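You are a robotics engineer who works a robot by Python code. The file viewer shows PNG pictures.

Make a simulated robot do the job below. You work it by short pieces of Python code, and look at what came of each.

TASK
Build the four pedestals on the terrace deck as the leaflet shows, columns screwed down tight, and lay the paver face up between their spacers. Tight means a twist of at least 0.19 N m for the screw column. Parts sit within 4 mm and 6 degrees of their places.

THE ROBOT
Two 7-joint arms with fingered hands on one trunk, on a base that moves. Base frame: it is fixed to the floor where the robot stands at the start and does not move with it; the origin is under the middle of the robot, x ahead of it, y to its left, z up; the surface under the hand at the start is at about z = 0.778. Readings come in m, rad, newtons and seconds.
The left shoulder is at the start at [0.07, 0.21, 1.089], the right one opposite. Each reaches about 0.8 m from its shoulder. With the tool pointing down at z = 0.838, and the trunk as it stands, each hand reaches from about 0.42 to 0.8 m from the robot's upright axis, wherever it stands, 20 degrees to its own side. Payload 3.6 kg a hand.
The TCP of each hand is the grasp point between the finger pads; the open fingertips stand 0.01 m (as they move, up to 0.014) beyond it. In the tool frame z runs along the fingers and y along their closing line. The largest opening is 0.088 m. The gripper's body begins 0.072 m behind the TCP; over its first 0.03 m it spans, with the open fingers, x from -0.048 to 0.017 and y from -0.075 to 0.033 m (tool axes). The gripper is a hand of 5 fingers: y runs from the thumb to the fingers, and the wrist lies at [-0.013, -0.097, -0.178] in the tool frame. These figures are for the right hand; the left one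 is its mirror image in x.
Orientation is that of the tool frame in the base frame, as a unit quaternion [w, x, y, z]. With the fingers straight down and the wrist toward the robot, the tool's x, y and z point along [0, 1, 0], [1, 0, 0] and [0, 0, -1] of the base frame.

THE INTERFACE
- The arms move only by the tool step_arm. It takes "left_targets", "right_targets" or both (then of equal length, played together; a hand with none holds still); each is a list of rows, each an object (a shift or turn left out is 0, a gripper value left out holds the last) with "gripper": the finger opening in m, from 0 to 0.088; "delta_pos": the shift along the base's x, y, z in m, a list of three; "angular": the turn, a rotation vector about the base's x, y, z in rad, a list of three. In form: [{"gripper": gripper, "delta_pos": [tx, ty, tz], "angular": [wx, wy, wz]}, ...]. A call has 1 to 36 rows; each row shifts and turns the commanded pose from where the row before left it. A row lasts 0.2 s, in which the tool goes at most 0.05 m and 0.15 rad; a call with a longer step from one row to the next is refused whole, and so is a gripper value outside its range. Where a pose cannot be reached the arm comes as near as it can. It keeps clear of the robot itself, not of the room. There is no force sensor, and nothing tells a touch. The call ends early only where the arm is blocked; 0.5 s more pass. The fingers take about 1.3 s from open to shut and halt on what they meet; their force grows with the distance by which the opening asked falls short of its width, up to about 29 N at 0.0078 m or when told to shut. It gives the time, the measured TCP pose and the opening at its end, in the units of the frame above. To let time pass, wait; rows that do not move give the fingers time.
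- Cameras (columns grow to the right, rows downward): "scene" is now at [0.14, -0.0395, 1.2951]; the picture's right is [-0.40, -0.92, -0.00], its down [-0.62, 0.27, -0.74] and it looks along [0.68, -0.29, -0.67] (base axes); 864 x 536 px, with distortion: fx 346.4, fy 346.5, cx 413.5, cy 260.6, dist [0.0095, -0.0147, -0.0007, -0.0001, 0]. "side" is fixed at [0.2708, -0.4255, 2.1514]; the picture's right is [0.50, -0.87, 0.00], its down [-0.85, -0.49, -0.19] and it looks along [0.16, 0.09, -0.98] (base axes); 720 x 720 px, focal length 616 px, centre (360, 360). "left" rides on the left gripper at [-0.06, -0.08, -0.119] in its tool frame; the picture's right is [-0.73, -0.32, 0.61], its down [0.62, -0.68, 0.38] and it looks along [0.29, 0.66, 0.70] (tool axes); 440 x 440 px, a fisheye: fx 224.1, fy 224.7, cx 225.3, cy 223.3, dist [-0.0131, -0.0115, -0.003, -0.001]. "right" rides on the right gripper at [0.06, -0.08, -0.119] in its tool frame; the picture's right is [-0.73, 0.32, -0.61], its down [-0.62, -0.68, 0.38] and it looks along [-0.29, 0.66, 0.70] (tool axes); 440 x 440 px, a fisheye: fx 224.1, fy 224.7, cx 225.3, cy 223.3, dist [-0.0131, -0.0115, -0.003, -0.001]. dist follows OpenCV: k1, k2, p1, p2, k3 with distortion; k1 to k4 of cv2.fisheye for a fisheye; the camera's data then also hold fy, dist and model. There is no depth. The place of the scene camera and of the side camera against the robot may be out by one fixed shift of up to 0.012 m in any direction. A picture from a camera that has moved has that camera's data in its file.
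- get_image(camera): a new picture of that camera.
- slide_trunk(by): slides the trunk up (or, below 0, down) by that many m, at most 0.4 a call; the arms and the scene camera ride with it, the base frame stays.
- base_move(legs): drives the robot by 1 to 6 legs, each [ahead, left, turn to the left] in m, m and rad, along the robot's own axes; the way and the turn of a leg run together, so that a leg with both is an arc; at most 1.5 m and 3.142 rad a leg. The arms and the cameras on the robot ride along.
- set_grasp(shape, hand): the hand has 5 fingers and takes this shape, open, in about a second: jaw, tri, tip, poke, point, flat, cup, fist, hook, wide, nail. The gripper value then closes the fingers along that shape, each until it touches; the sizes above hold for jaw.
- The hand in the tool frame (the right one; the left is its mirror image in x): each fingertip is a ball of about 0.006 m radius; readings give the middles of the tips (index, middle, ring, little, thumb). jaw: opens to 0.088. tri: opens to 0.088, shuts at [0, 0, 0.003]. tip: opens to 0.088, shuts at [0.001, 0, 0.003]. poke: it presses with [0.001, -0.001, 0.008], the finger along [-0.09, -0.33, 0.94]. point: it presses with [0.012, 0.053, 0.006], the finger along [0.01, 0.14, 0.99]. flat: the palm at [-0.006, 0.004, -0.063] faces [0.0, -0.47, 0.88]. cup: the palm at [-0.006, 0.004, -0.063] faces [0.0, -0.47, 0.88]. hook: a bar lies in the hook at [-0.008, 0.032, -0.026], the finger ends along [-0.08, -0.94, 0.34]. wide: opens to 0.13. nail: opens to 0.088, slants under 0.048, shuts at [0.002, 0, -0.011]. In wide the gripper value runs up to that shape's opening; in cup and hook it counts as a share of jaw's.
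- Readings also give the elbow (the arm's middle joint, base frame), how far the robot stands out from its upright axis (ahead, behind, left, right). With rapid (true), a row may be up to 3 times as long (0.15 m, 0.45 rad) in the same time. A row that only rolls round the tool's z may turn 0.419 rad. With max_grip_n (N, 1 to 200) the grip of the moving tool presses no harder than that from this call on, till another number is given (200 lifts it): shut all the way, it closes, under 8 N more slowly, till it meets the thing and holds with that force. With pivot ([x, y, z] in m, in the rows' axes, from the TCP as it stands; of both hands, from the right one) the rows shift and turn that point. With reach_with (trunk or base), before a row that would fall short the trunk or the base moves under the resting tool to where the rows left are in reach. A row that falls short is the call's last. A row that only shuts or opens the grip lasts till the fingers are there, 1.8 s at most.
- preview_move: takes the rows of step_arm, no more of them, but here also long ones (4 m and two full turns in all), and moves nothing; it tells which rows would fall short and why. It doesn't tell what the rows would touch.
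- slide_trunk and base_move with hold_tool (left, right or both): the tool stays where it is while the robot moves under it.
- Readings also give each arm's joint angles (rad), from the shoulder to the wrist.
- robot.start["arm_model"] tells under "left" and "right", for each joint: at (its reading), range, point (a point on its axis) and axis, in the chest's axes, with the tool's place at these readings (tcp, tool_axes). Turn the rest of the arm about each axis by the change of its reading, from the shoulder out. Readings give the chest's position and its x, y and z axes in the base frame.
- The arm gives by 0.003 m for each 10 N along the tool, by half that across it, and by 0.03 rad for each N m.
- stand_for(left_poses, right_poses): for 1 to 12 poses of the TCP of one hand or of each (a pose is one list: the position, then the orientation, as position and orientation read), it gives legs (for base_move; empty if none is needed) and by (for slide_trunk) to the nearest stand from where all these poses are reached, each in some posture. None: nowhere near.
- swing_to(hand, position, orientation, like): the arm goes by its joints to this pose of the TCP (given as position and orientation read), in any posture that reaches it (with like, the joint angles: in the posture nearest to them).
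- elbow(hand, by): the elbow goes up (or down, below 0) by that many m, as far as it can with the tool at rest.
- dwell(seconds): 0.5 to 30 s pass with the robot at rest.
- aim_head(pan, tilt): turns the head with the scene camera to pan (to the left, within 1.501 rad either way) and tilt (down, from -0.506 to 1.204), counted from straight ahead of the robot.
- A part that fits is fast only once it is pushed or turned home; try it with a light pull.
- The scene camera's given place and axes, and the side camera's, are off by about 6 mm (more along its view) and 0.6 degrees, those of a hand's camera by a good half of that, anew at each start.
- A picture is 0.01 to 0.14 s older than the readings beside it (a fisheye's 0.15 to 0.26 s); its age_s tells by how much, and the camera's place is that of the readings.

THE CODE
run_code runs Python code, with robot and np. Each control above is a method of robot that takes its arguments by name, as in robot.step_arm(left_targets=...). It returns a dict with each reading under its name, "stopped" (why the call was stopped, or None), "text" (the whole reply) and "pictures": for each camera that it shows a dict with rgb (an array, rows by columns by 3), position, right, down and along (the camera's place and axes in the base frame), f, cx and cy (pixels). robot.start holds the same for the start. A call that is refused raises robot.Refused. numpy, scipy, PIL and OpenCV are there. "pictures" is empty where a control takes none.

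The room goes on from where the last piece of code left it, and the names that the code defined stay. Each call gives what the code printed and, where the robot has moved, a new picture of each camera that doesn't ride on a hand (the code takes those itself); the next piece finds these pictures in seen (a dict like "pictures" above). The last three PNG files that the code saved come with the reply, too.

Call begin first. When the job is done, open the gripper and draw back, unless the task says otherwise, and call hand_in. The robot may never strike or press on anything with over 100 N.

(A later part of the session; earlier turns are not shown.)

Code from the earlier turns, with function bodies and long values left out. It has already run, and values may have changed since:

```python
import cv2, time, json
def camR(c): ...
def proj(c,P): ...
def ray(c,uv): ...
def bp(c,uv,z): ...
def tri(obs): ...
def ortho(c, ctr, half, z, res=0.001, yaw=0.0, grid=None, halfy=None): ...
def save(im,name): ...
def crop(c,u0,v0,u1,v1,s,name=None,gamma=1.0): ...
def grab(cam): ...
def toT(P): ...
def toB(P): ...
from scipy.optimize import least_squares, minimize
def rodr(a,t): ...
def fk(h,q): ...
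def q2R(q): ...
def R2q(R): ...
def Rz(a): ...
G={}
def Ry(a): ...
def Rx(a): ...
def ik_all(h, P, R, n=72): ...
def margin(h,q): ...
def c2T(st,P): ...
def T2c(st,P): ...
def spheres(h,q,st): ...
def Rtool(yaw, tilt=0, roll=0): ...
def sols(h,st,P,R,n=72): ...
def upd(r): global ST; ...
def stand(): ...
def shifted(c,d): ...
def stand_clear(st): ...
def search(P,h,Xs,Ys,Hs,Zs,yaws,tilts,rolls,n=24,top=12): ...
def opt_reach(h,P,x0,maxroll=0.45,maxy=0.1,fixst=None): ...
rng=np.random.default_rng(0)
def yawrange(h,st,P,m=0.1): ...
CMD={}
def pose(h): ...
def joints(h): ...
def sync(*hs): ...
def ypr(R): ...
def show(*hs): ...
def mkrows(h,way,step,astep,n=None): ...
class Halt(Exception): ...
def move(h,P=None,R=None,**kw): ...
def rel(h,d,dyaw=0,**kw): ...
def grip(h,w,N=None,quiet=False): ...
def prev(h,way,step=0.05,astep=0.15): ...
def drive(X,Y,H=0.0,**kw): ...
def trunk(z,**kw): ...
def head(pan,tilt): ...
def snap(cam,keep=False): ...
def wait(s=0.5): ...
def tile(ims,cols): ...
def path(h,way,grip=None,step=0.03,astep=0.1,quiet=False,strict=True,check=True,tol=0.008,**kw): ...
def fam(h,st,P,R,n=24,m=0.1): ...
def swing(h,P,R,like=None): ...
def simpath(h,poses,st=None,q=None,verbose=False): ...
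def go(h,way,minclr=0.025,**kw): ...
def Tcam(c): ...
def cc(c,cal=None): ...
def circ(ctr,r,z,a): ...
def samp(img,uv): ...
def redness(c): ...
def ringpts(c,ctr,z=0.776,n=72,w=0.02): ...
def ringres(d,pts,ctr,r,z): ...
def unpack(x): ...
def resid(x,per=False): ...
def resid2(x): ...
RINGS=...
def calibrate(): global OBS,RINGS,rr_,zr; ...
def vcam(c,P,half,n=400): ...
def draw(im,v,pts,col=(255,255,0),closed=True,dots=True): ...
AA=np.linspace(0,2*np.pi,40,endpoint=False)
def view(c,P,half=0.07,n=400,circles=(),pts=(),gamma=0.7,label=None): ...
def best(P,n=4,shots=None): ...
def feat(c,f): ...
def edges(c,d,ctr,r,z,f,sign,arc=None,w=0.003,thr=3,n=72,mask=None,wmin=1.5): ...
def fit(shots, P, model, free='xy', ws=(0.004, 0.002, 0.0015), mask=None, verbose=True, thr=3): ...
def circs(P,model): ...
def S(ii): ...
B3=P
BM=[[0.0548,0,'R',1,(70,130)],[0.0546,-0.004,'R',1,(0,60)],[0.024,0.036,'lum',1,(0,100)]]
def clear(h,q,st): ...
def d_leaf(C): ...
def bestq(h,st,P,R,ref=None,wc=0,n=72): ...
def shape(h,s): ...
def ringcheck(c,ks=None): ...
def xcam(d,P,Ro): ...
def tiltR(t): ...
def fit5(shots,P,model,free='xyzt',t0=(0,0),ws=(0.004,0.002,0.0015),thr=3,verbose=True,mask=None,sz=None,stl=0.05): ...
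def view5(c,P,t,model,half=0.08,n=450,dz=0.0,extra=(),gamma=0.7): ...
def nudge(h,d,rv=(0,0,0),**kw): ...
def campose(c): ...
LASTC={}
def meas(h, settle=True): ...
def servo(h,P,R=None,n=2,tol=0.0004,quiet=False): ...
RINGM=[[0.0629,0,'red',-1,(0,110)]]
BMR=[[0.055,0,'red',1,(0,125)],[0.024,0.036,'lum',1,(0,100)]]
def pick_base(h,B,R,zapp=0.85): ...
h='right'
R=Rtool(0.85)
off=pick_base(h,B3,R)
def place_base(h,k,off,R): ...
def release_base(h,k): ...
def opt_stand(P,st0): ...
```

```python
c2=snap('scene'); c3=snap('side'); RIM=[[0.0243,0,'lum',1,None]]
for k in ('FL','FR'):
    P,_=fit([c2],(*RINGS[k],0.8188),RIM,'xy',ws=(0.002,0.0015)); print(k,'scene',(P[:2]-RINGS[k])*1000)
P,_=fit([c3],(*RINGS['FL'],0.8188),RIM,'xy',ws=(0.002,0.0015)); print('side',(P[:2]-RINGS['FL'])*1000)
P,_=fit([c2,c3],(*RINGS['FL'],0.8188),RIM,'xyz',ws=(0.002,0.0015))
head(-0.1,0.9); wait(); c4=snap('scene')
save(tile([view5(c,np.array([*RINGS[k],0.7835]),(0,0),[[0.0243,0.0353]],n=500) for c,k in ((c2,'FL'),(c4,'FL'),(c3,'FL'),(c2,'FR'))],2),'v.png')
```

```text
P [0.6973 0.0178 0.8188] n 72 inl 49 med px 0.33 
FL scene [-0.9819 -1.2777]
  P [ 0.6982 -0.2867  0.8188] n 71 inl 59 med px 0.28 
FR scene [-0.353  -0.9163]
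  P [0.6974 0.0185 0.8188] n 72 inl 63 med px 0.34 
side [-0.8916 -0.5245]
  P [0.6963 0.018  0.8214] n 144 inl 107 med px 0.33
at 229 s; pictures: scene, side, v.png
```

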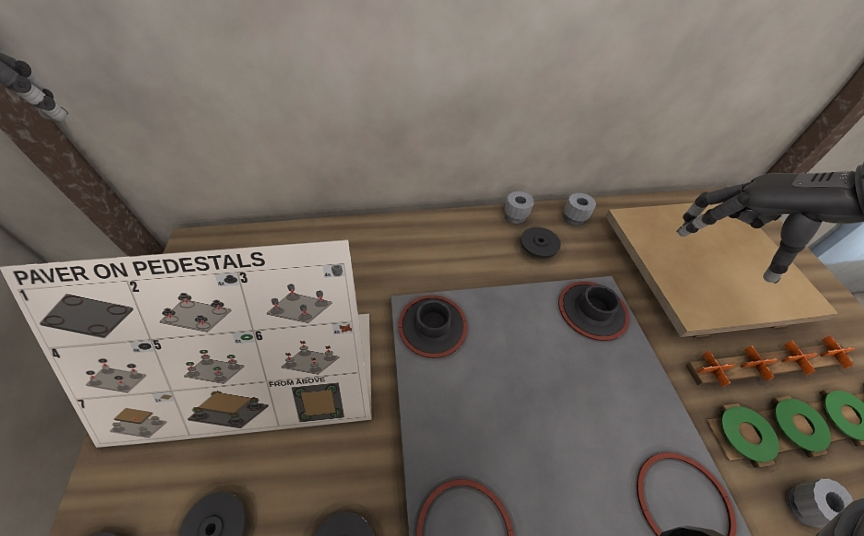

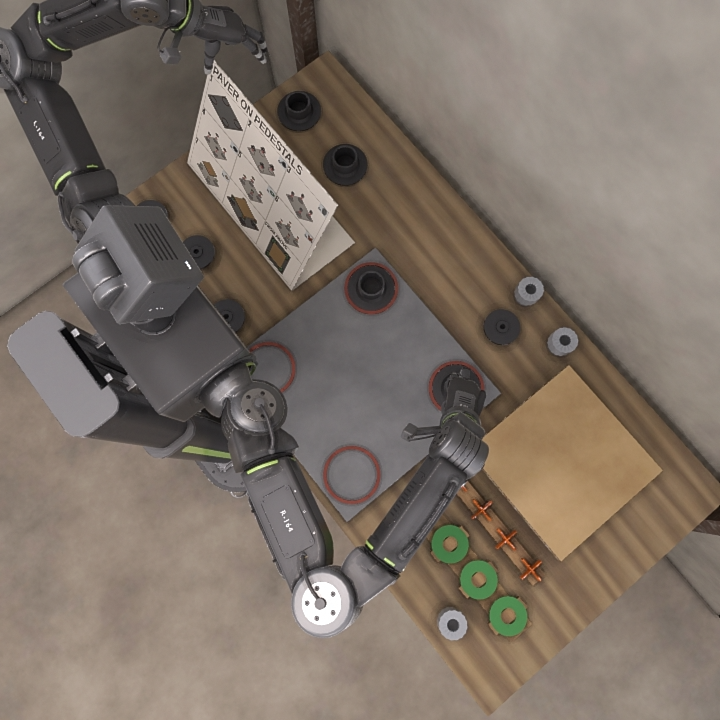

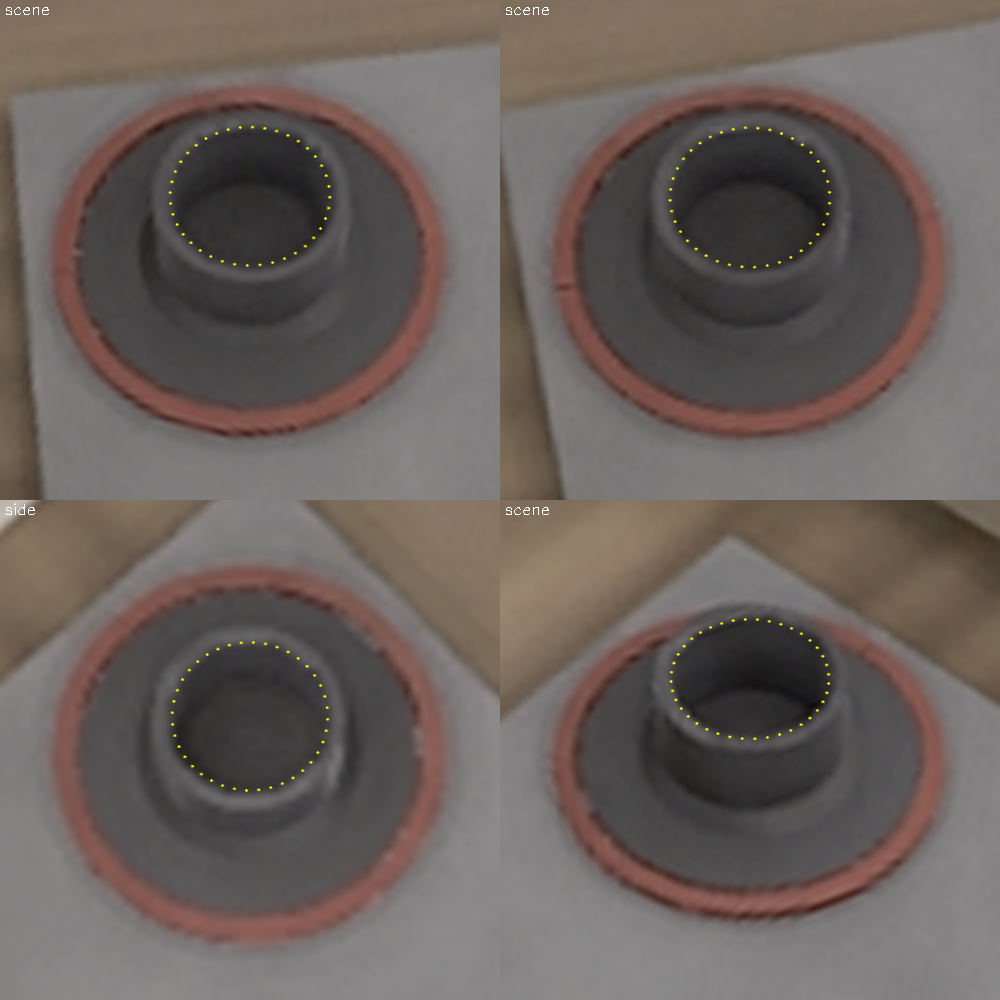

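```python
def opt_reach(h,P,x0,maxroll=0.3,maxy=0.06,fixst=None,jm=0.15):
    P=np.array(P)
    def parts(x):
        st=tuple(x[:4]); q=x[4:11]; Pc,Rc,_,_=fk(h,q); return st,q,c2T(st,Pc),Rz(st[2])@Rc
    def eq(x): return parts(x)[2]-P
    def ineq(x):
        st,q,Pw,Rw=parts(x); L=spheres(h,q,st); C=L[:,:3]; r=L[:,3]
        return np.concatenate([d_leaf(C)-r-x[11],1.04-C[:,0]-r-x[11],0.93-C[:,1]-r-x[11],(C[:-2,2]-r[:-2]-0.79),[stand_clear(st)-0.035,maxy-Rw[2,1],maxy+Rw[2,1],-Rw[2,2]-np.cos(maxroll)]])
    b=[(-0.1,0.33),(-0.45,0.62),(-1.5,1.5),(1.08,1.39)]+[(a+jm,c-jm) for a,c in G_[h]['rng']]+[(-0.2,0.2)]
    b[7]=(0.6,2.3)
    if fixst is not None: b[:3]=[(v,v) for v in fixst[:3]]
    o=minimize(lambda x:-x[11],x0,method='SLSQP',bounds=b,constraints=[dict(type='eq',fun=eq),dict(type='ineq',fun=ineq)],options=dict(maxiter=80))
    ok=np.abs(eq(o.x)).max()<1e-3 and ineq(o.x).min()>-1e-3
    st,q,Pw,Rw=parts(o.x)
    return ok,o.x,Rw
G_=G
def multi(P,hs,T=25):
    out=[]; t=time.time()
    while time.time()-t<T:
        h=hs[rng.integers(len(hs))]
        st=(rng.uniform(0.15,0.3),rng.uniform(-0.3,0.2),rng.uniform(-1,0) if h=='left' else rng.uniform(0,1.2),rng.uniform(1.12,1.35))
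        Q=sols(h,st,np.array(P),Rtool(rng.uniform(-2,2.2)),24)
        if not len(Q): continue
        c=np.array([clear(h,q,st)[0] for q in Q]); i=np.argsort(-c)[rng.integers(min(4,len(Q)))]
        ok,x,Rw=opt_reach(h,P,np.concatenate([st,Q[i],[0]]))
        if ok and x[11]>0: out.append((x[11],h,x,Rw))
    out.sort(key=lambda a:-a[0]); seenk=set()
    for c,h,x,Rw in out:
        k=(h,tuple(np.round(x[4:11]/1.5,0)))
        if k not in seenk: print(round(c,3),h,np.round(x[:4],2),np.round(x[4:11],2),'ypr',np.round(ypr(Rw)))
        seenk.add(k)
    return out
o2=multi((*B2[:2],0.792),('left','right')); print(); o1=multi((*B1[:2],0.792),('left','left','right'))
```

```text
0.046 left [ 0.2   0.15 -0.81  1.27] [ 1.27  0.99 -2.42  0.94 -1.29  1.13 -0.6 ] ypr [104.   3.   4.]
0.044 left [ 0.17  0.09 -1.04  1.13] [ 2.15  1.    2.42  1.28 -0.52  0.8  -1.08] ypr [103.   3.   4.]
0.044 left [ 0.19  0.06 -0.84  1.12] [ 1.84  0.71  2.42  1.17  0.06  1.   -1.16] ypr [123.   3.   4.]
0.044 left [ 0.18  0.23 -0.98  1.13] [ 2.11  0.96  2.42  1.29 -2.15 -1.07 -2.68] ypr [-102.    3.    4.]
0.044 left [ 0.18  0.23 -0.98  1.13] [2.1  0.95 2.42 1.29 1.   1.07 0.46] ypr [-102.    3.    4.]
0.043 left [ 0.21  0.22 -0.73  1.28] [ 1.23  1.04 -2.42  0.89  0.12  0.8   0.84] ypr [-105.    3.    4.]
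0.033 right [0.2  0.19 0.78 1.2 ] [ 1.48  0.93 -2.29  1.16  2.71 -0.47 -1.34] ypr [90.  3. -1.]
0.024 right [0.18 0.22 0.97 1.14] [-1.    1.87  0.22  1.43  2.71 -0.41 -1.2 ] ypr [81.  3. -0.]
0.022 right [0.16 0.22 1.14 1.23] [ 1.39  0.98 -2.42  0.89  1.86 -1.26  2.47] ypr [-85.   3.  -5.]

0.048 left [ 0.2   0.22 -0.81  1.13] [-1.    2.2  -0.45  1.3   2.32 -0.9   2.24] ypr [106.   3.   4.]
0.044 left [ 0.18  0.23 -0.94  1.13] [ 2.07  0.92  2.42  1.3   2.7  -0.71  1.93] ypr [100.   3.   4.]
0.044 left [ 0.18  0.23 -0.94  1.13] [ 2.07  0.93  2.42  1.3  -0.45  0.71 -1.21] ypr [100.   3.   4.]
0.042 left [ 0.21  0.22 -0.72  1.28] [ 1.22  1.05 -2.42  0.88 -1.32  1.04 -0.77] ypr [103.   3.   4.]
0.039 left [ 0.22  0.2  -0.61  1.21] [ 1.45  0.42  2.42  0.98 -2.71 -0.97  1.98] ypr [126.   3.  -0.]
0.027 left [ 0.22  0.21 -0.58  1.13] [ 1.83  0.74  2.42  1.17 -1.91 -1.26 -2.72] ypr [-89.   3.   5.]
0.027 left [ 0.23  0.21 -0.58  1.13] [1.83 0.73 2.42 1.17 1.23 1.26 0.42] ypr [-89.   3.   5.]
0.025 left [ 0.22  0.21 -0.63  1.11] [-1.    2.16 -0.6   1.17  0.74  1.09  0.59] ypr [-90.   3.   4.]
0.022 left [ 0.2   0.15 -0.81  1.16] [ 1.91  0.82  2.42  1.46 -1.5   0.07 -1.09] ypr [42.  3. 15.]
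0.019 right [0.16 0.22 1.14 1.22] [ 1.41  0.96 -2.42  0.9  -0.06  0.39  1.72] ypr [86.  3. -6.]
0.016 left [ 0.23  0.21 -0.56  1.25] [ 1.18  1.14 -2.42  0.73  0.15  1.    0.79] ypr [-92.   3.   4.]
at 229 s; pictures: none, as the robot has not moved
```

```python
RB=Rtool(np.radians(100),0.04,0.05)
def upq(st,P,R,q3=-2.35):
    Q=sols('left',st,np.array(P),R,360); Q=Q[(Q[:,0]>0.3)&(Q[:,2]<0)&(Q[:,5]<0)] if len(Q) else Q
    return Q[np.argmin(np.abs(Q[:,2]-q3))] if len(Q) else None
for B,st0 in ((B2,(0.205,0.12,-0.72)),(B1,(0.205,0.21,-0.72))):
    print(round(stand_clear((*st0,0)),3))
    for zc,z in [(1.39,1.14),(1.39,1.05),(1.39,0.97),(1.39,0.91),(1.33,0.85),(1.27,0.79),(1.24,0.79),(1.2,0.79)]:
        st=(*st0,zc); s=''
        for q3 in (-2.45,-2.2,-1.9):
            q=upq(st,(B[0],B[1],z),RB,q3)
            s+=' none' if q is None else f" | {np.round(q,2) if q3==-2.2 else ''} m{margin('left',q):.2f} c{np.round(clear('left',q,st)[:2],3)}"
        print(zc,z,s)
```

```text
0.038
1.39 1.14  none none none
1.39 1.05  none none none
1.39 0.97  |  m0.11 c[0.092 0.077] | [ 1.39  1.14 -2.19  1.21  1.48 -1.35  2.61] m0.07 c[0.092 0.077] |  m0.01 c[0.092 0.077]
1.39 0.91  |  m0.12 c[0.083 0.077] | [ 1.21  0.99 -2.21  0.99  1.59 -1.2   2.57] m0.21 c[0.083 0.077] |  m0.12 c[0.083 0.077]
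1.33 0.85  |  m0.12 c[0.074 0.077] | [ 1.21  0.99 -2.21  0.99  1.59 -1.2   2.57] m0.21 c[0.072 0.077] |  m0.12 c[0.067 0.077]
1.27 0.79  |  m0.12 c[0.04  0.077] | [ 1.21  0.99 -2.21  0.99  1.59 -1.2   2.57] m0.21 c[0.035 0.077] |  m0.12 c[0.026 0.077]
1.24 0.79  |  m0.10 c[0.039 0.077] | [ 1.3   1.07 -2.2   1.11  1.52 -1.27  2.6 ] m0.14 c[0.031 0.077] |  m0.05 c[0.021 0.077]
1.2 0.79  |  m0.11 c[0.032 0.077] | [ 1.42  1.16 -2.19  1.24  1.46 -1.37  2.62] m0.04 c[0.023 0.077] |  m0.01 c[0.019 0.077]
0.038
1.39 1.14  none none none
1.39 1.05  none none none
1.39 0.97  |  m0.10 c[0.093 0.075] | [ 1.35  1.3  -2.2   1.16  1.44 -1.25  2.45] m0.17 c[0.093 0.075] |  m0.10 c[0.093 0.075]
1.39 0.91  |  m0.11 c[0.085 0.075] | [ 1.13  1.13 -2.19  0.92  1.59 -1.09  2.4 ] m0.32 c[0.085 0.075] |  m0.25 c[0.085 0.075]
1.33 0.85  |  m0.11 c[0.073 0.075] | [ 1.13  1.13 -2.19  0.92  1.59 -1.09  2.4 ] m0.32 c[0.07  0.075] |  m0.25 c[0.066 0.075]
1.27 0.79  |  m0.11 c[0.036 0.075] | [ 1.13  1.13 -2.19  0.92  1.59 -1.09  2.4 ] m0.32 c[0.031 0.075] |  m0.25 c[0.025 0.075]
1.24 0.79  |  m0.11 c[0.034 0.075] | [ 1.25  1.22 -2.21  1.05  1.52 -1.16  2.43] m0.25 c[0.028 0.075] |  m0.18 c[0.02  0.075]
1.2 0.79  |  m0.11 c[0.024 0.075] | [ 1.4   1.32 -2.22  1.19  1.43 -1.27  2.45] m0.14 c[0.017 0.075] |  m0.08 c[0.01  0.075]
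at 229 s; pictures: none, as the robot has not moved
```

```python
for B,st0 in ((B2,(0.205,0.12,-0.72)),(B1,(0.205,0.215,-0.72)),(B1,(0.195,0.225,-0.85))):
    out=[]
    for zc in (1.2,1.23,1.26,1.29,1.32):
        for yaw in (80,95,110,125):
            for tilt in (0,0.06):
                for roll in (0,0.1,0.2):
                    st=(*st0,zc); R=Rtool(np.radians(yaw),tilt,roll); q=upq(st,(B[0],B[1],0.794),R,-2.3)
                    if q is not None and q[3]>0.6 and margin('left',q)>0.15: out.append((round(clear('left',q,st)[:2].min(),3),zc,yaw,tilt,roll,np.round(q,2).tolist()))
    out.sort(reverse=True); print(st0,round(stand_clear((*st0,0)),3)); print(*out[:6],sep='\n')
```

```text
(0.205, 0.12, -0.72) 0.038
(np.float64(0.043), 1.26, 110, 0.06, 0.1, [1.27, 0.96, -2.31, 0.89, 1.83, -1.25, 2.53])
(np.float64(0.042), 1.29, 110, 0.06, 0, [1.19, 0.92, -2.29, 0.87, 1.77, -1.15, 2.65])
(np.float64(0.042), 1.26, 95, 0.06, 0.2, [1.27, 0.96, -2.3, 0.91, 1.74, -1.23, 2.3])
(np.float64(0.041), 1.29, 110, 0.06, 0.1, [1.15, 0.87, -2.3, 0.71, 1.92, -1.21, 2.45])
(np.float64(0.041), 1.26, 110, 0.06, 0, [1.3, 1.0, -2.29, 1.02, 1.69, -1.21, 2.7])
(np.float64(0.04), 1.29, 95, 0.06, 0.2, [1.15, 0.87, -2.3, 0.75, 1.83, -1.19, 2.23])
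(0.205, 0.215, -0.72) 0.038
(np.float64(0.038), 1.29, 110, 0.06, 0, [1.1, 1.04, -2.29, 0.8, 1.81, -1.06, 2.48])
(np.float64(0.038), 1.26, 110, 0.06, 0.1, [1.19, 1.08, -2.29, 0.8, 1.84, -1.17, 2.35])
(np.float64(0.038), 1.26, 110, 0.06, 0, [1.23, 1.14, -2.29, 0.95, 1.69, -1.12, 2.54])
(np.float64(0.037), 1.29, 95, 0.06, 0.1, [1.12, 1.05, -2.3, 0.84, 1.72, -1.02, 2.26])
(np.float64(0.037), 1.26, 125, 0.06, 0, [1.17, 1.06, -2.31, 0.75, 1.95, -1.2, 2.57])
(np.float64(0.037), 1.26, 95, 0.06, 0.2, [1.2, 1.09, -2.29, 0.84, 1.75, -1.15, 2.13])
(0.195, 0.225, -0.85) 0.032
(np.float64(0.041), 1.29, 110, 0.06, 0, [1.03, 1.15, -2.3, 0.8, 1.91, -1.0, 2.44])
(np.float64(0.041), 1.26, 110, 0.06, 0.1, [1.11, 1.2, -2.3, 0.8, 1.93, -1.12, 2.31])
(np.float64(0.04), 1.26, 125, 0.06, 0, [1.1, 1.18, -2.31, 0.75, 2.04, -1.16, 2.53])
(np.float64(0.04), 1.26, 110, 0.06, 0, [1.17, 1.26, -2.31, 0.95, 1.77, -1.06, 2.51])
(np.float64(0.04), 1.26, 95, 0.06, 0.2, [1.13, 1.21, -2.3, 0.84, 1.83, -1.09, 2.1])
(np.float64(0.039), 1.29, 95, 0.06, 0.1, [1.04, 1.17, -2.29, 0.84, 1.8, -0.96, 2.23])
at 229 s; pictures: none, as the robot has not moved
```

```python
RB=Rtool(np.radians(105),0.05,0.05); HB=-0.75
trunk(1.385); drive(-0.12,0.05); drive(-0.12,-0.3,HB)
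stB=(0.2,0.215,HB,1.275); qB=upq(stB,(B1[0],B1[1],0.794),RB,-2.3); print(qB,clear('left',qB,stB),stand_clear(stB))
Pch=T2c(stB,np.array([B1[0],B1[1],0.794])); Rch=Rz(-HB)@RB
st=stand(); print(c2T(st,Pch)); show()
swing('left',c2T(st,Pch),Rz(st[2])@Rch,qB)
```

```text
stand [ 0.2628  0.0936 -0.0029  1.386 ]
stand [-0.1161  0.0515 -0.003   1.386 ] odo [-0.0928, 0.0894, -0.368]
stand [-0.1222 -0.3015 -0.7477  1.386 ] odo [-0.2273, -0.2344, -1.117]
[ 1.1444  1.1008 -2.2962  0.8422  1.7744 -1.0748  2.3822] [0.0375 0.0698 0.0434] 0.03906270975203602
[ 0.5302 -0.021   0.905 ]
L [ 0.392  -0.3675  1.4222] ypr [-65.6  -0.3  -0.2] w 0.0864 err mm [0. 0. 0.] mrad [0 0 0] q [ 2.52  1.35 -1.88  2.01  1.84 -1.42  0.31] clr [0.531 0.592 0.594]
R [-0.1275 -0.8335  1.2747] ypr [-8.5 -0.4  0. ] w 0.08 err mm [0. 0. 0.] mrad [0 0 0] q [ 1.22  1.92 -1.07  2.15  2.   -1.03 -0.39] clr [1.186 1.101 1.   ]
L [ 0.5309 -0.0209  0.9053] ypr [105.1   2.7   2.8] w 0.0864 err mm [0.7 0.1 0.3] mrad [ 3  0 -1] q [ 1.1   1.12 -2.19  0.84  1.7  -1.1   2.39] clr [0.141 0.392 0.153]
at 242 s; pictures: scene, side
```

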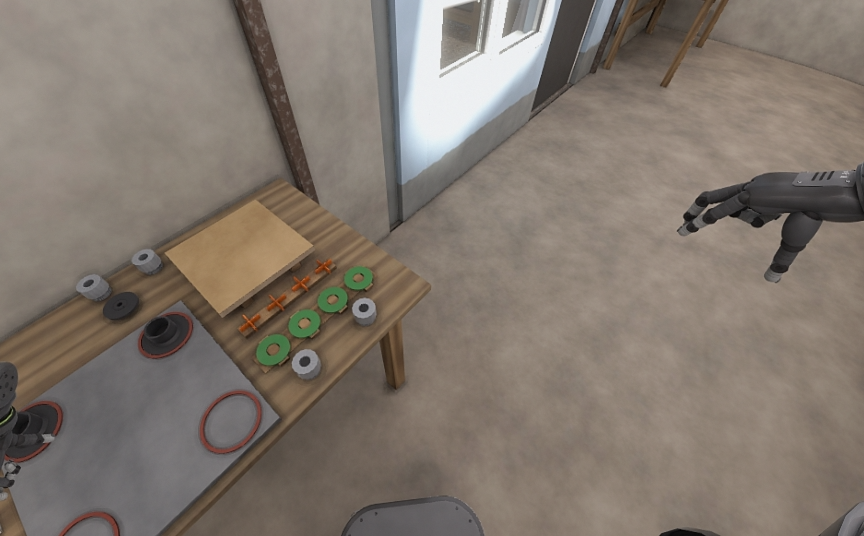

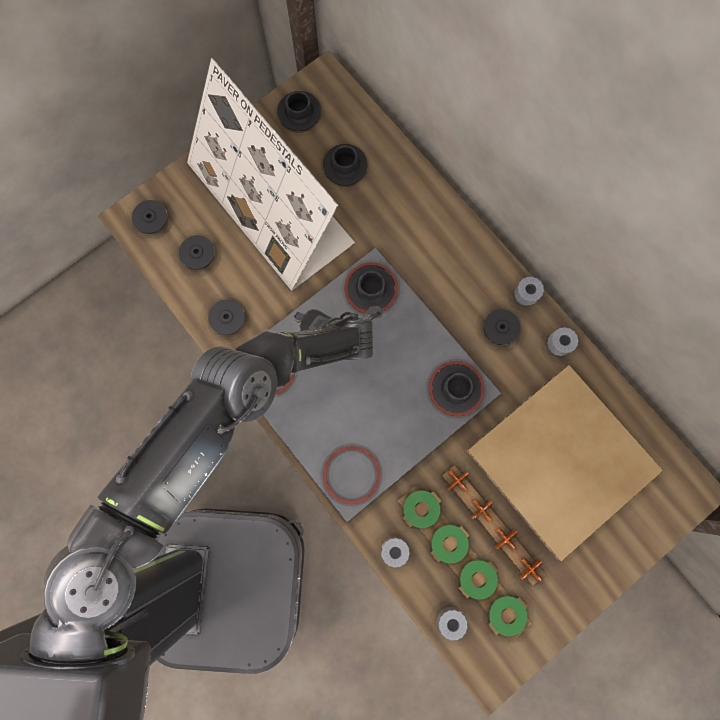

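```python
upd(robot.elbow(hand='left',by=0.018)); show('left')
drive(0.2,-0.3,HB); show('left'); head(1.2,0.75); wait()
def overlay_arm(c,h,s=2):
    d=cc(c); im=crop(c,0,0,c['rgb'].shape[1],c['rgb'].shape[0],s,gamma=0.7)
    for x in spheres(h,joints(h),stand()):
        a=x[:3]-d['position']; a/=np.linalg.norm(a); u=np.cross(a,[0,0,1.]); u/=np.linalg.norm(u); v=np.cross(a,u)
        uv=proj(d,x[:3]+x[3]*(np.cos(AA)[:,None]*u+np.sin(AA)[:,None]*v))*s+(s-1)/2
        cv2.polylines(im,[np.round(uv).astype(np.int32)],True,(255,255,0),1,cv2.LINE_AA)
    return im
save(overlay_arm(snap('scene'),'left'),'a.png'); save(overlay_arm(snap('side'),'left',3)[600:1600,500:1700],'b.png')
```

```text
L [ 0.5308 -0.0213  0.9053] ypr [105.1   2.9   2.9] w 0.0864 err mm [ 0.7 -0.3  0.3] mrad [-1  1 -1] q [ 1.16  1.09 -2.33  0.84  1.79 -1.07  2.38] clr [0.141 0.392 0.154]
stand [ 0.2002 -0.3008 -0.7459  1.3852] odo [0.0756, -0.3495, -1.119]
L [ 0.8525 -0.0185  0.9053] ypr [105.1   2.7   2.8] w 0.0864 err mm [0. 0. 0.] mrad [0 0 0] q [ 1.16  1.09 -2.33  0.84  1.79 -1.07  2.38] clr [0.131 0.07  0.154]
at 248 s; pictures: scene, side, a.png, b.png
```

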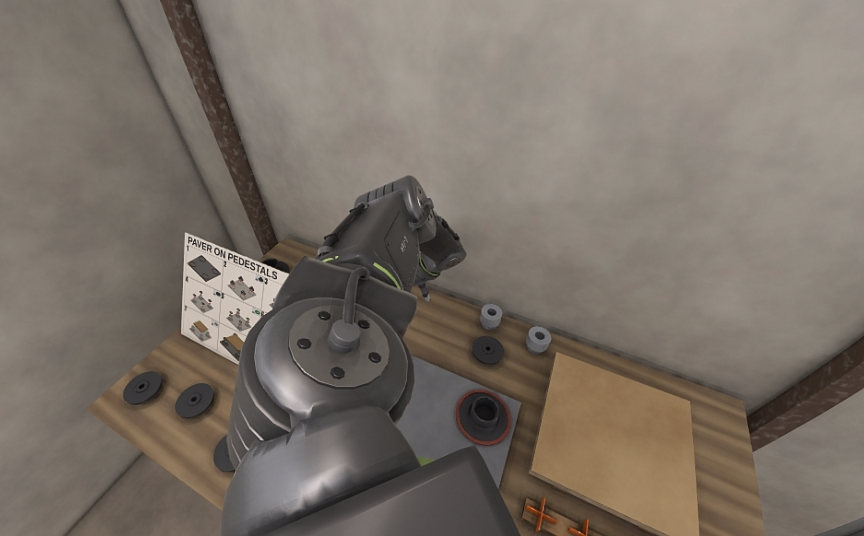

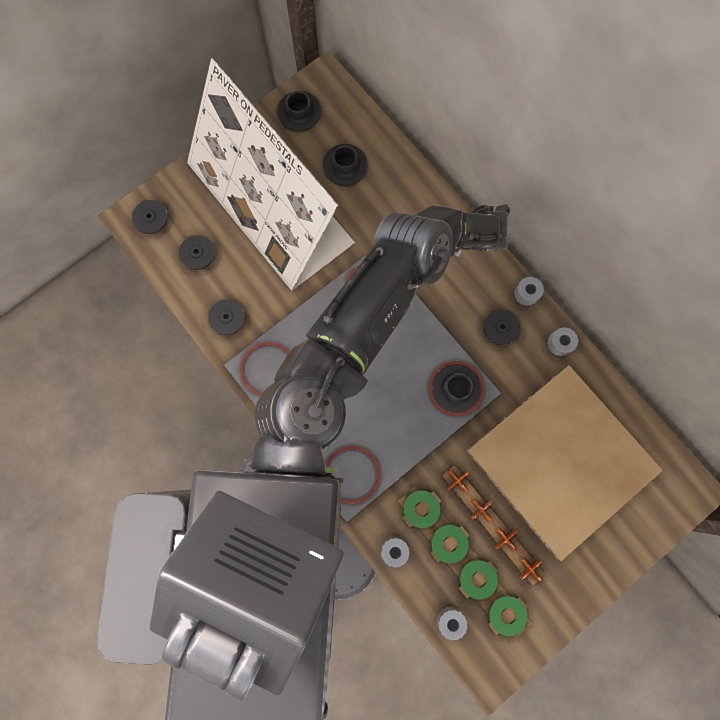

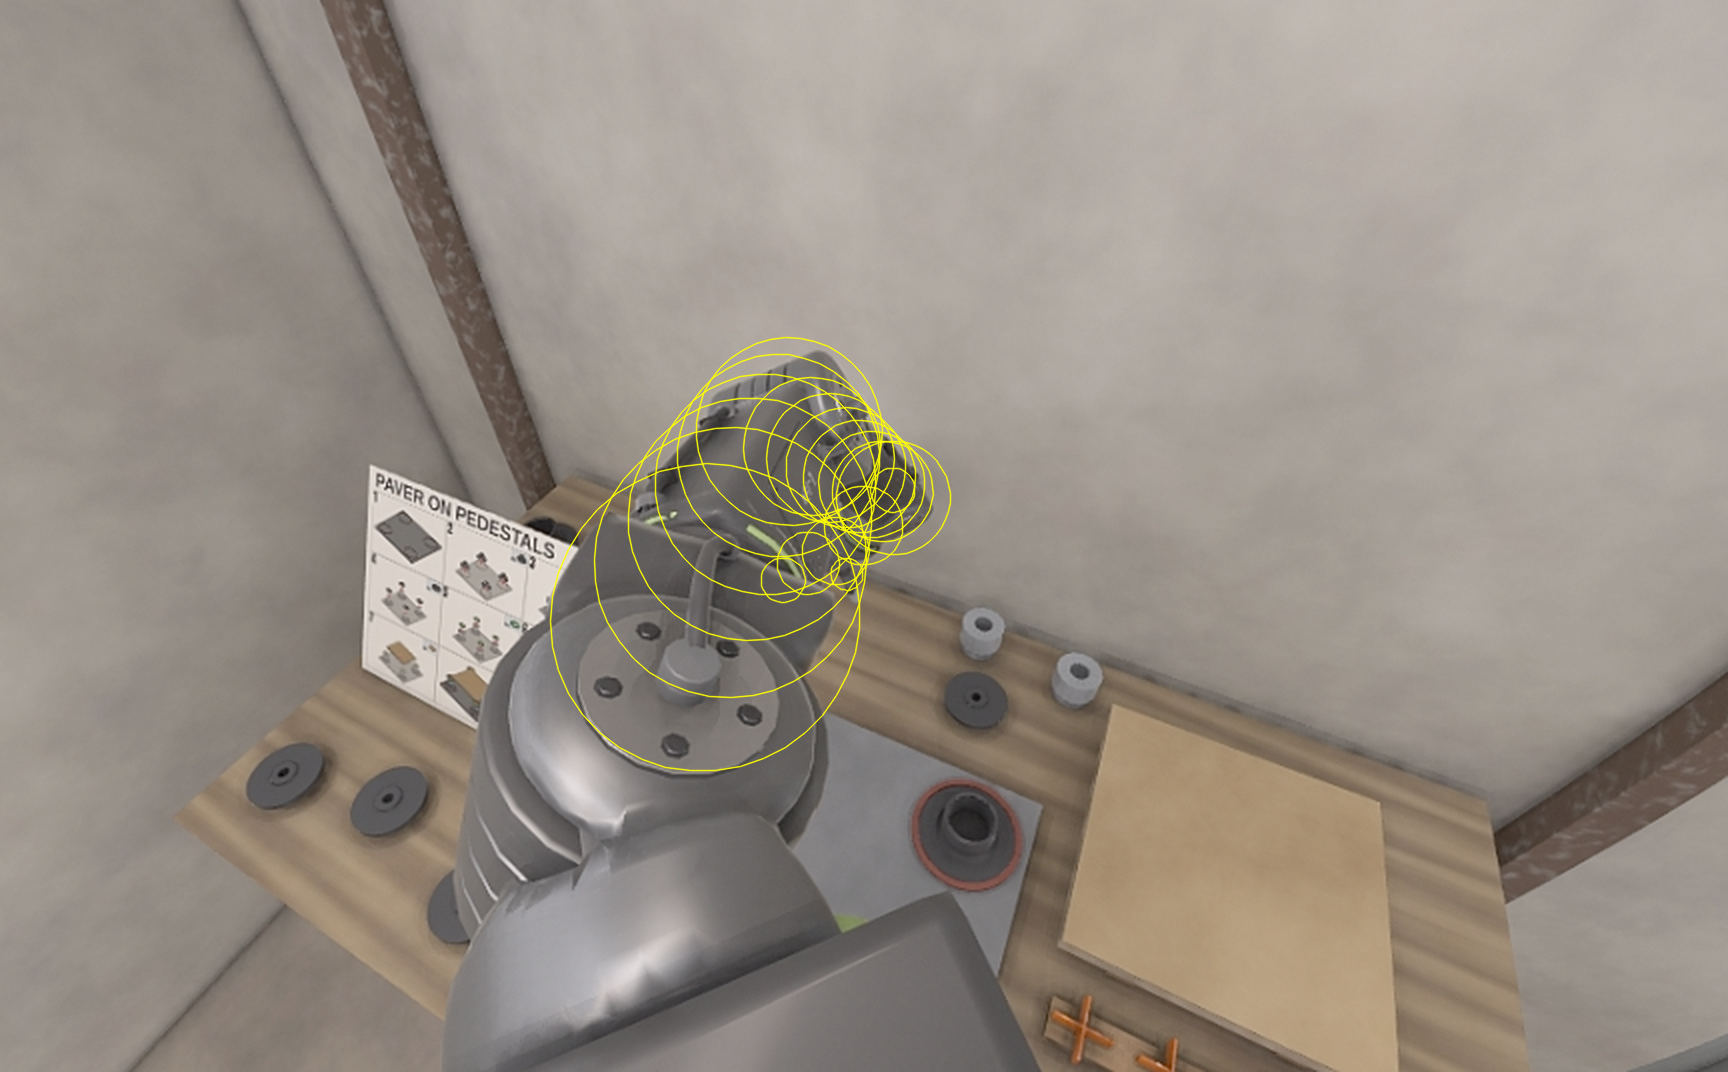

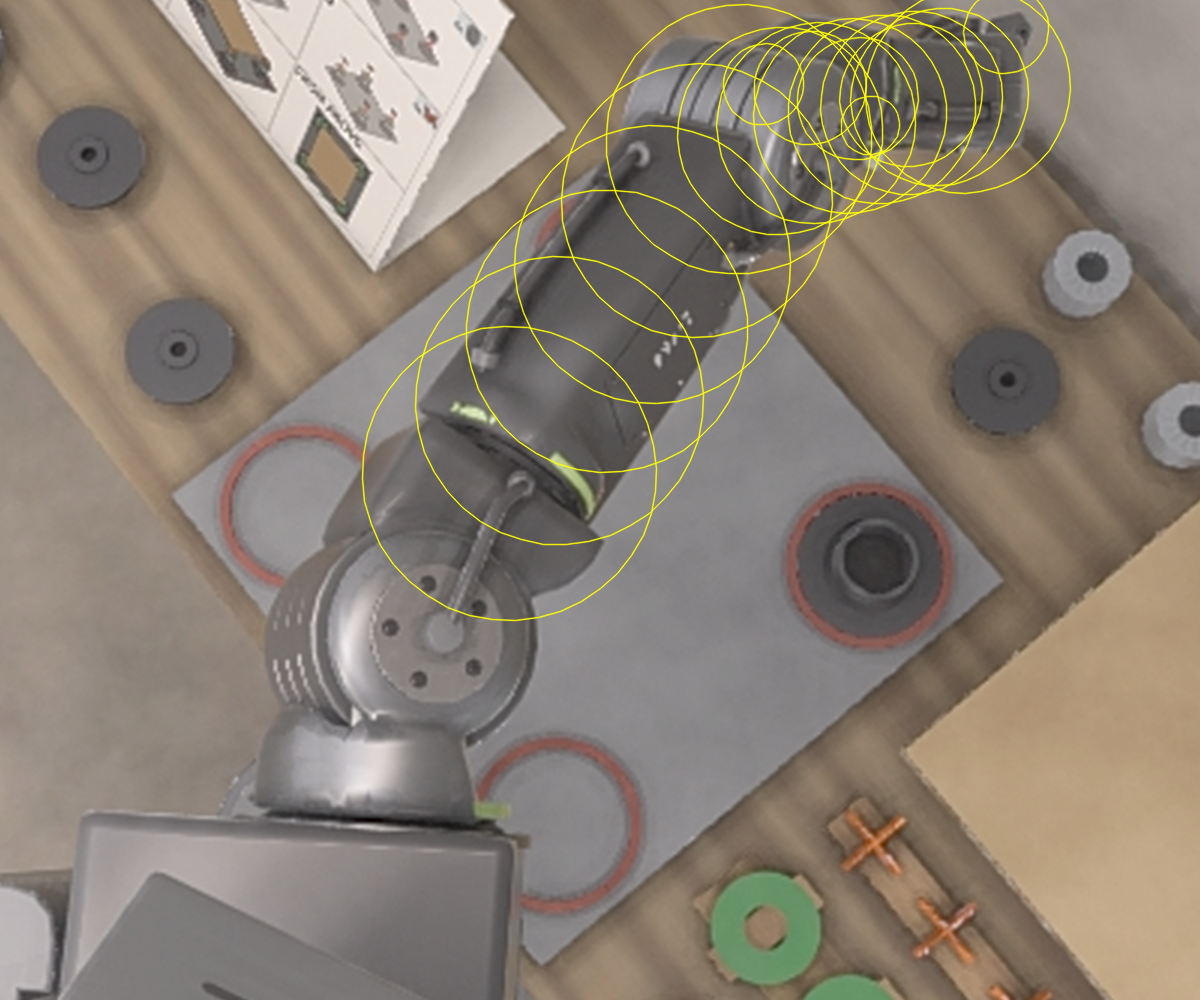

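```python
h='left'
def hand_to(X,Y):
    st=stand(); P=pose('left')[0]; tgt=(st[0]+X-P[0],st[1]+Y-P[1]); sc=stand_clear((*tgt,st[2],0)); assert sc>0.025,sc
    drive(*tgt,st[2]); show('left')
hand_to(B2[0],0.14); hand_to(B2[0],B2[1]); c=meas(h)
P,_=fit([c],B2,BM,'xy'); print(B2)
save(tile([crop(c,0,0,440,440,2),view(c,B2,0.12,880,circles=circs(B2,BM))],2),'v.png')
```

```text
stand [ 0.1969 -0.1408 -0.7439  1.3856] odo [0.1343, -0.2047, -1.112]
L [0.8505 0.1413 0.9043] ypr [105.2   2.8   2.8] w 0.0864 err mm [0. 0. 0.] mrad [0 0 0] q [ 1.16  1.09 -2.33  0.84  1.79 -1.07  2.38] clr [0.076 0.074 0.154]
stand [ 0.1992  0.0261 -0.7452  1.3849] odo [0.1915, -0.0461, -1.111]
L [0.8512 0.3074 0.9053] ypr [105.2   2.8   2.8] w 0.0864 err mm [0. 0. 0.] mrad [0 0 0] q [ 1.16  1.09 -2.33  0.84  1.79 -1.07  2.38] clr [0.079 0.071 0.154]
  P [0.8554 0.308  0.766 ] n 77 inl 45 med px 0.41 
[0.8513 0.3078 0.766 ]
at 253 s; pictures: scene, side, v.png
```

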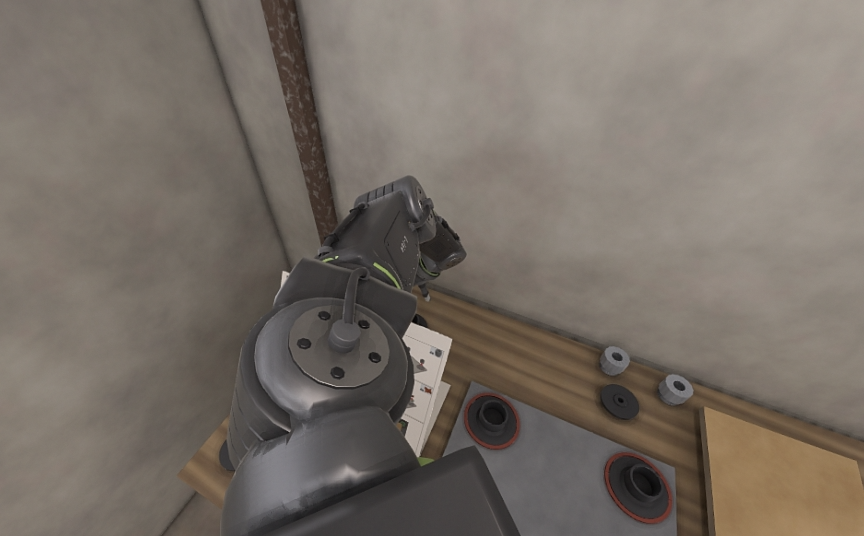

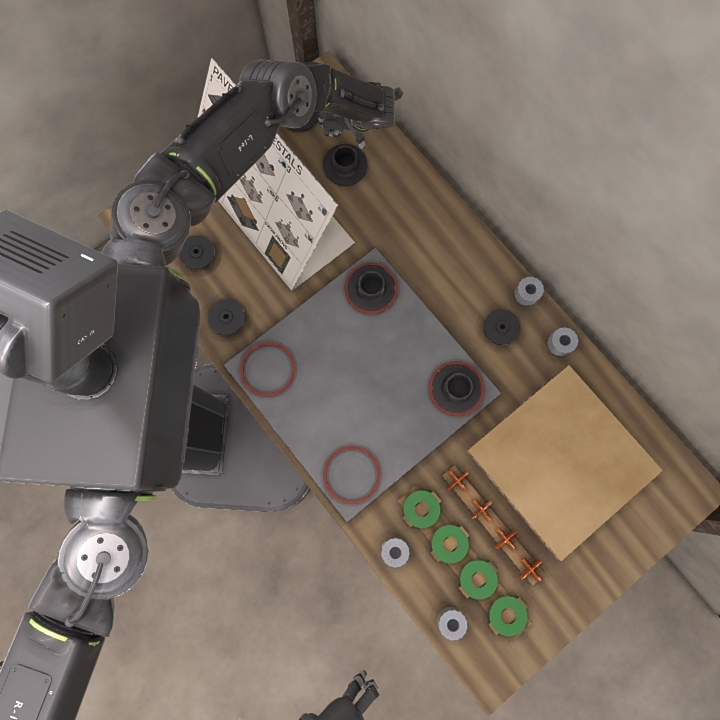

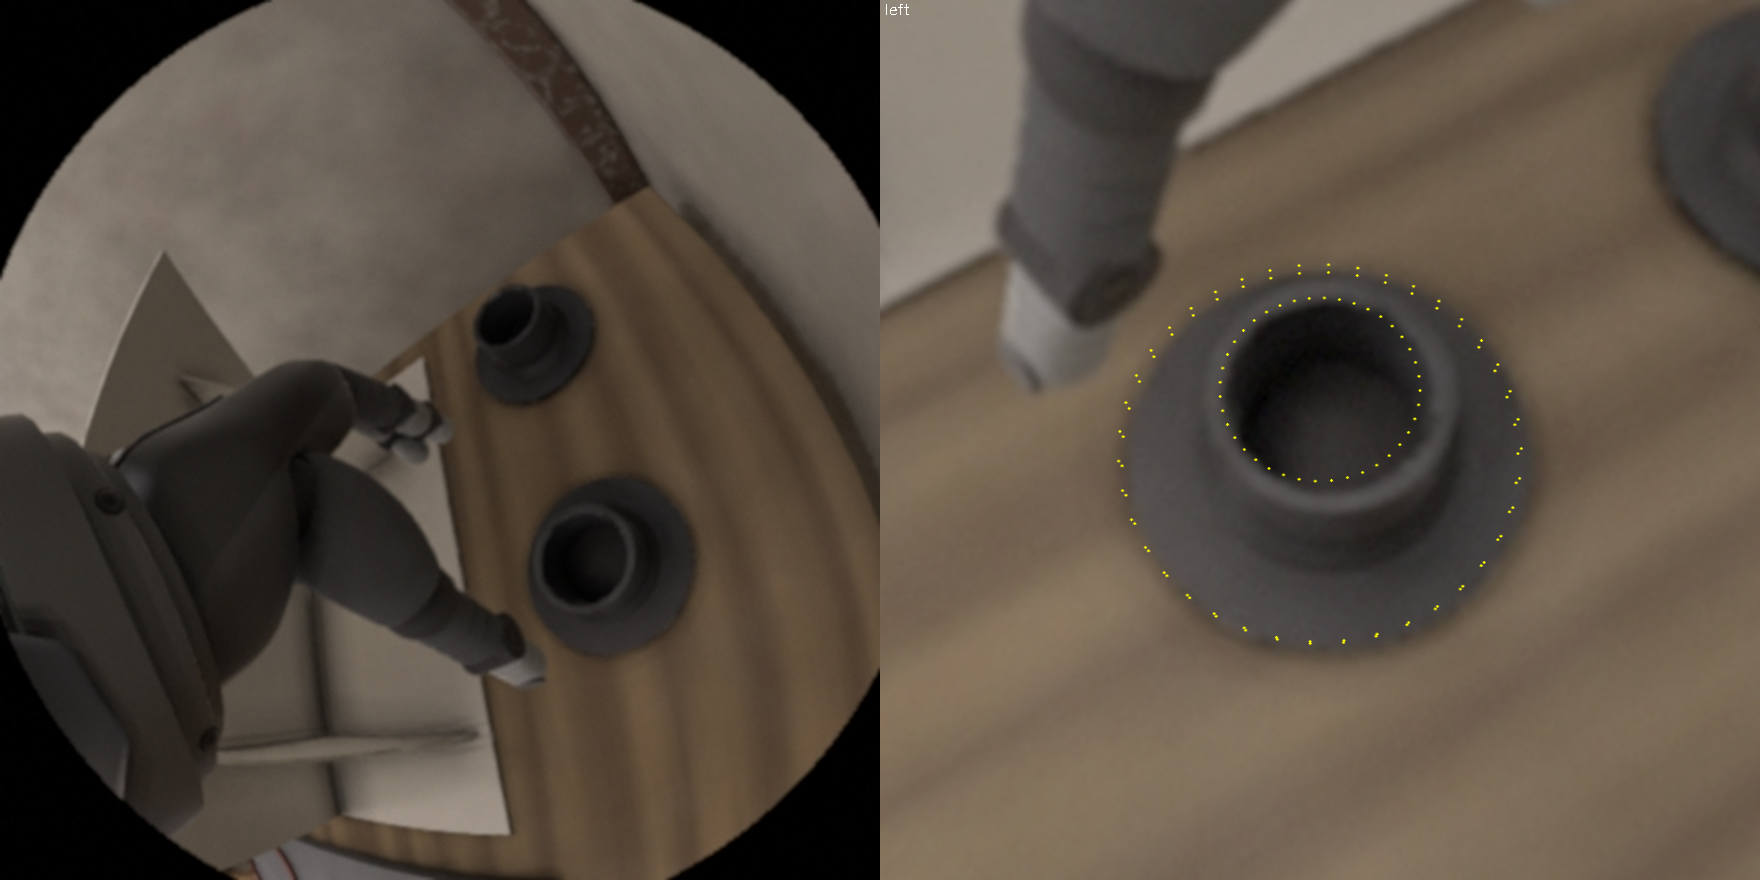

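```python
trunk(1.33); c=meas(h); show(h)
P,_=fit([c],(0.855,0.308,0.766),BM,'xy',ws=(0.005,0.003,0.002)); P,_=fit([c],P,BM,'xy')
save(view(c,P,0.1,700,circles=circs(P,BM)),'v.png')
Bt=P.copy(); servo(h,(Bt[0],Bt[1],CMD[h][0][2]),RB); show(h)
```

```text
stand [ 0.1995  0.0249 -0.7453  1.3297]
L [0.8507 0.3066 0.8476] ypr [105.2   2.7   2.8] w 0.0864 err mm [-1.4 -0.  -0.1] mrad [2 0 1] q [ 1.17  1.1  -2.33  0.85  1.79 -1.07  2.38] clr [0.071 0.071 0.1  ]
  P [0.8562 0.3068 0.766 ] n 75 inl 43 med px 0.56 
  P [0.8562 0.3068 0.766 ] n 71 inl 43 med px 0.55 
  servo l [0.8562 0.3068 0.8477] last corr mm [ 0.1  0.  -0.7] 5.2 mrad
L [0.8552 0.3072 0.848 ] ypr [104.5   3.2   2.9] w 0.0864 err mm [-1.1  0.4  0.3] mrad [-5  0 -9] q [ 1.11  1.09 -2.24  0.81  1.76 -1.08  2.35] clr [0.072 0.068 0.097]
at 257 s; pictures: scene, side, v.png
```

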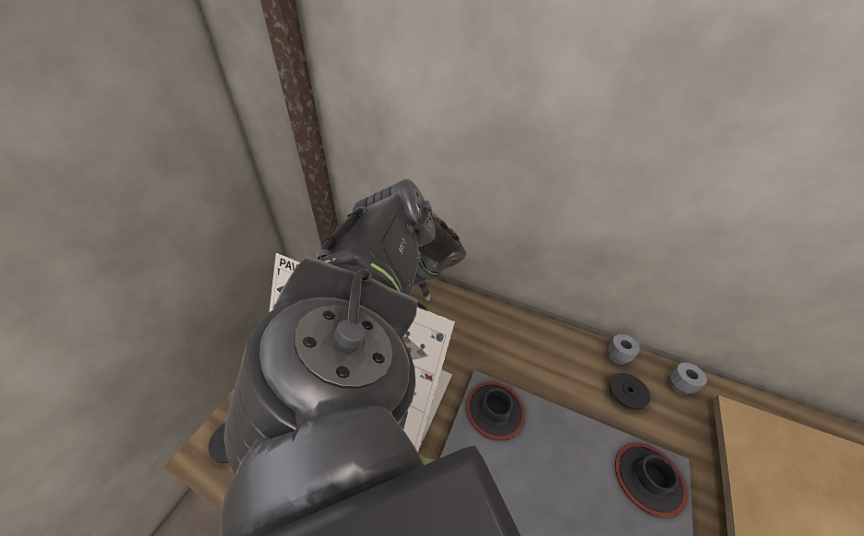

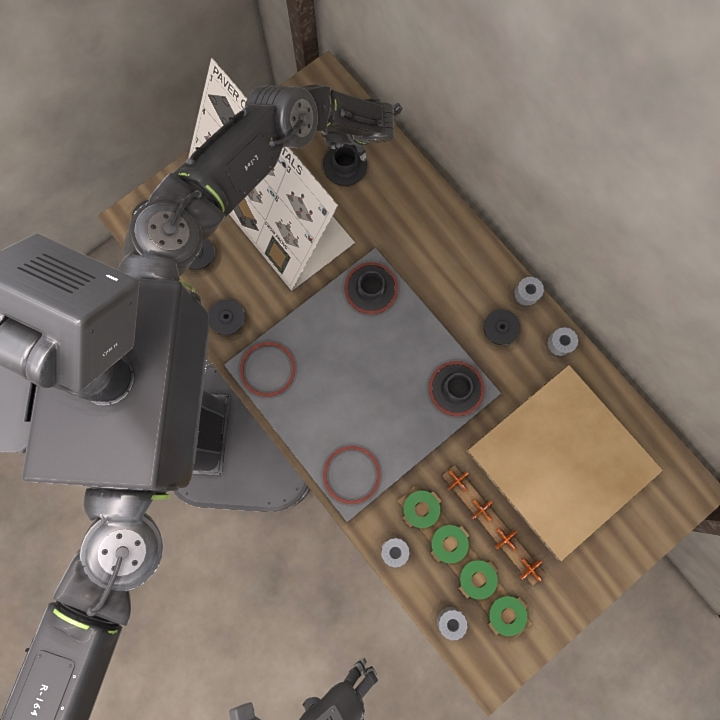

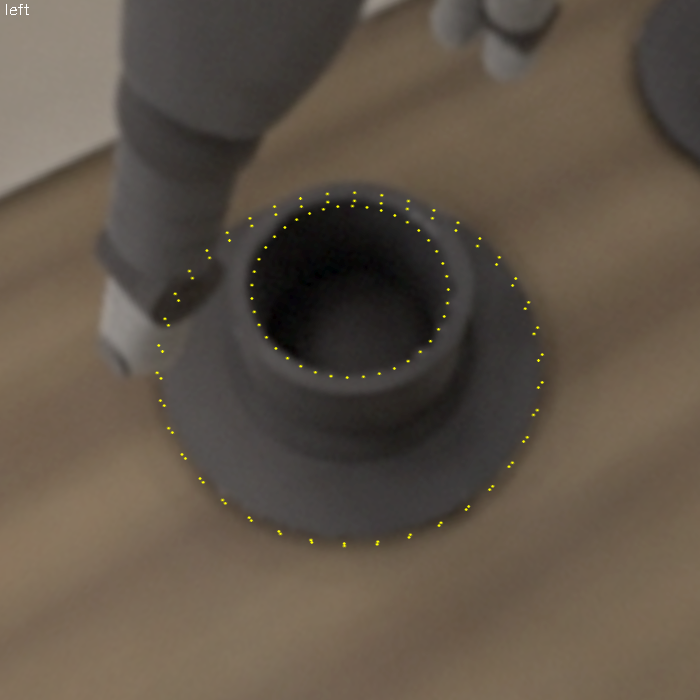

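```python
upd(robot.elbow(hand='left',by=0.012)); show(h)
def trunk_by(d,h='left'):
    P,R=CMD[h]; z0=stand()[3]; upd(robot.slide_trunk(by=float(d))); sync(); LASTC.clear(); c=meas(h); show(h); return c
c=trunk_by(-0.03); c=trunk_by(0.7935-CMD[h][0][2])
P,_=fit([c],Bt,BM,'xy'); print(CMD[h][0])
save(tile([crop(c,0,0,440,440,1.6),view(c,P,0.1,704,circles=circs(P,BM))],2),'v.png')
```

```text
L [0.8552 0.3056 0.8473] ypr [104.7   3.4   2.8] w 0.0864 err mm [-1.1 -1.2 -0.4] mrad [-8 -3 -4] q [ 1.23  1.03 -2.55  0.81  1.97 -1.    2.33] clr [0.075 0.067 0.097]
L [0.8562 0.306  0.8194] ypr [104.7   3.3   2.9] w 0.0864 err mm [ 0.2 -0.4  0.2] mrad [-1  0  2] q [ 1.23  1.03 -2.56  0.81  1.99 -0.99  2.32] clr [0.056 0.067 0.068]
L [0.8555 0.3066 0.7921] ypr [104.7   3.3   2.9] w 0.0864 err mm [-1. -0.  0.] mrad [-1  0  0] q [ 1.23  1.03 -2.56  0.81  1.98 -0.99  2.32] clr [0.039 0.069 0.041]
  P [0.8556 0.3078 0.766 ] n 58 inl 40 med px 0.36 
[0.8565 0.3066 0.7921]
at 261 s; pictures: scene, side, v.png
```

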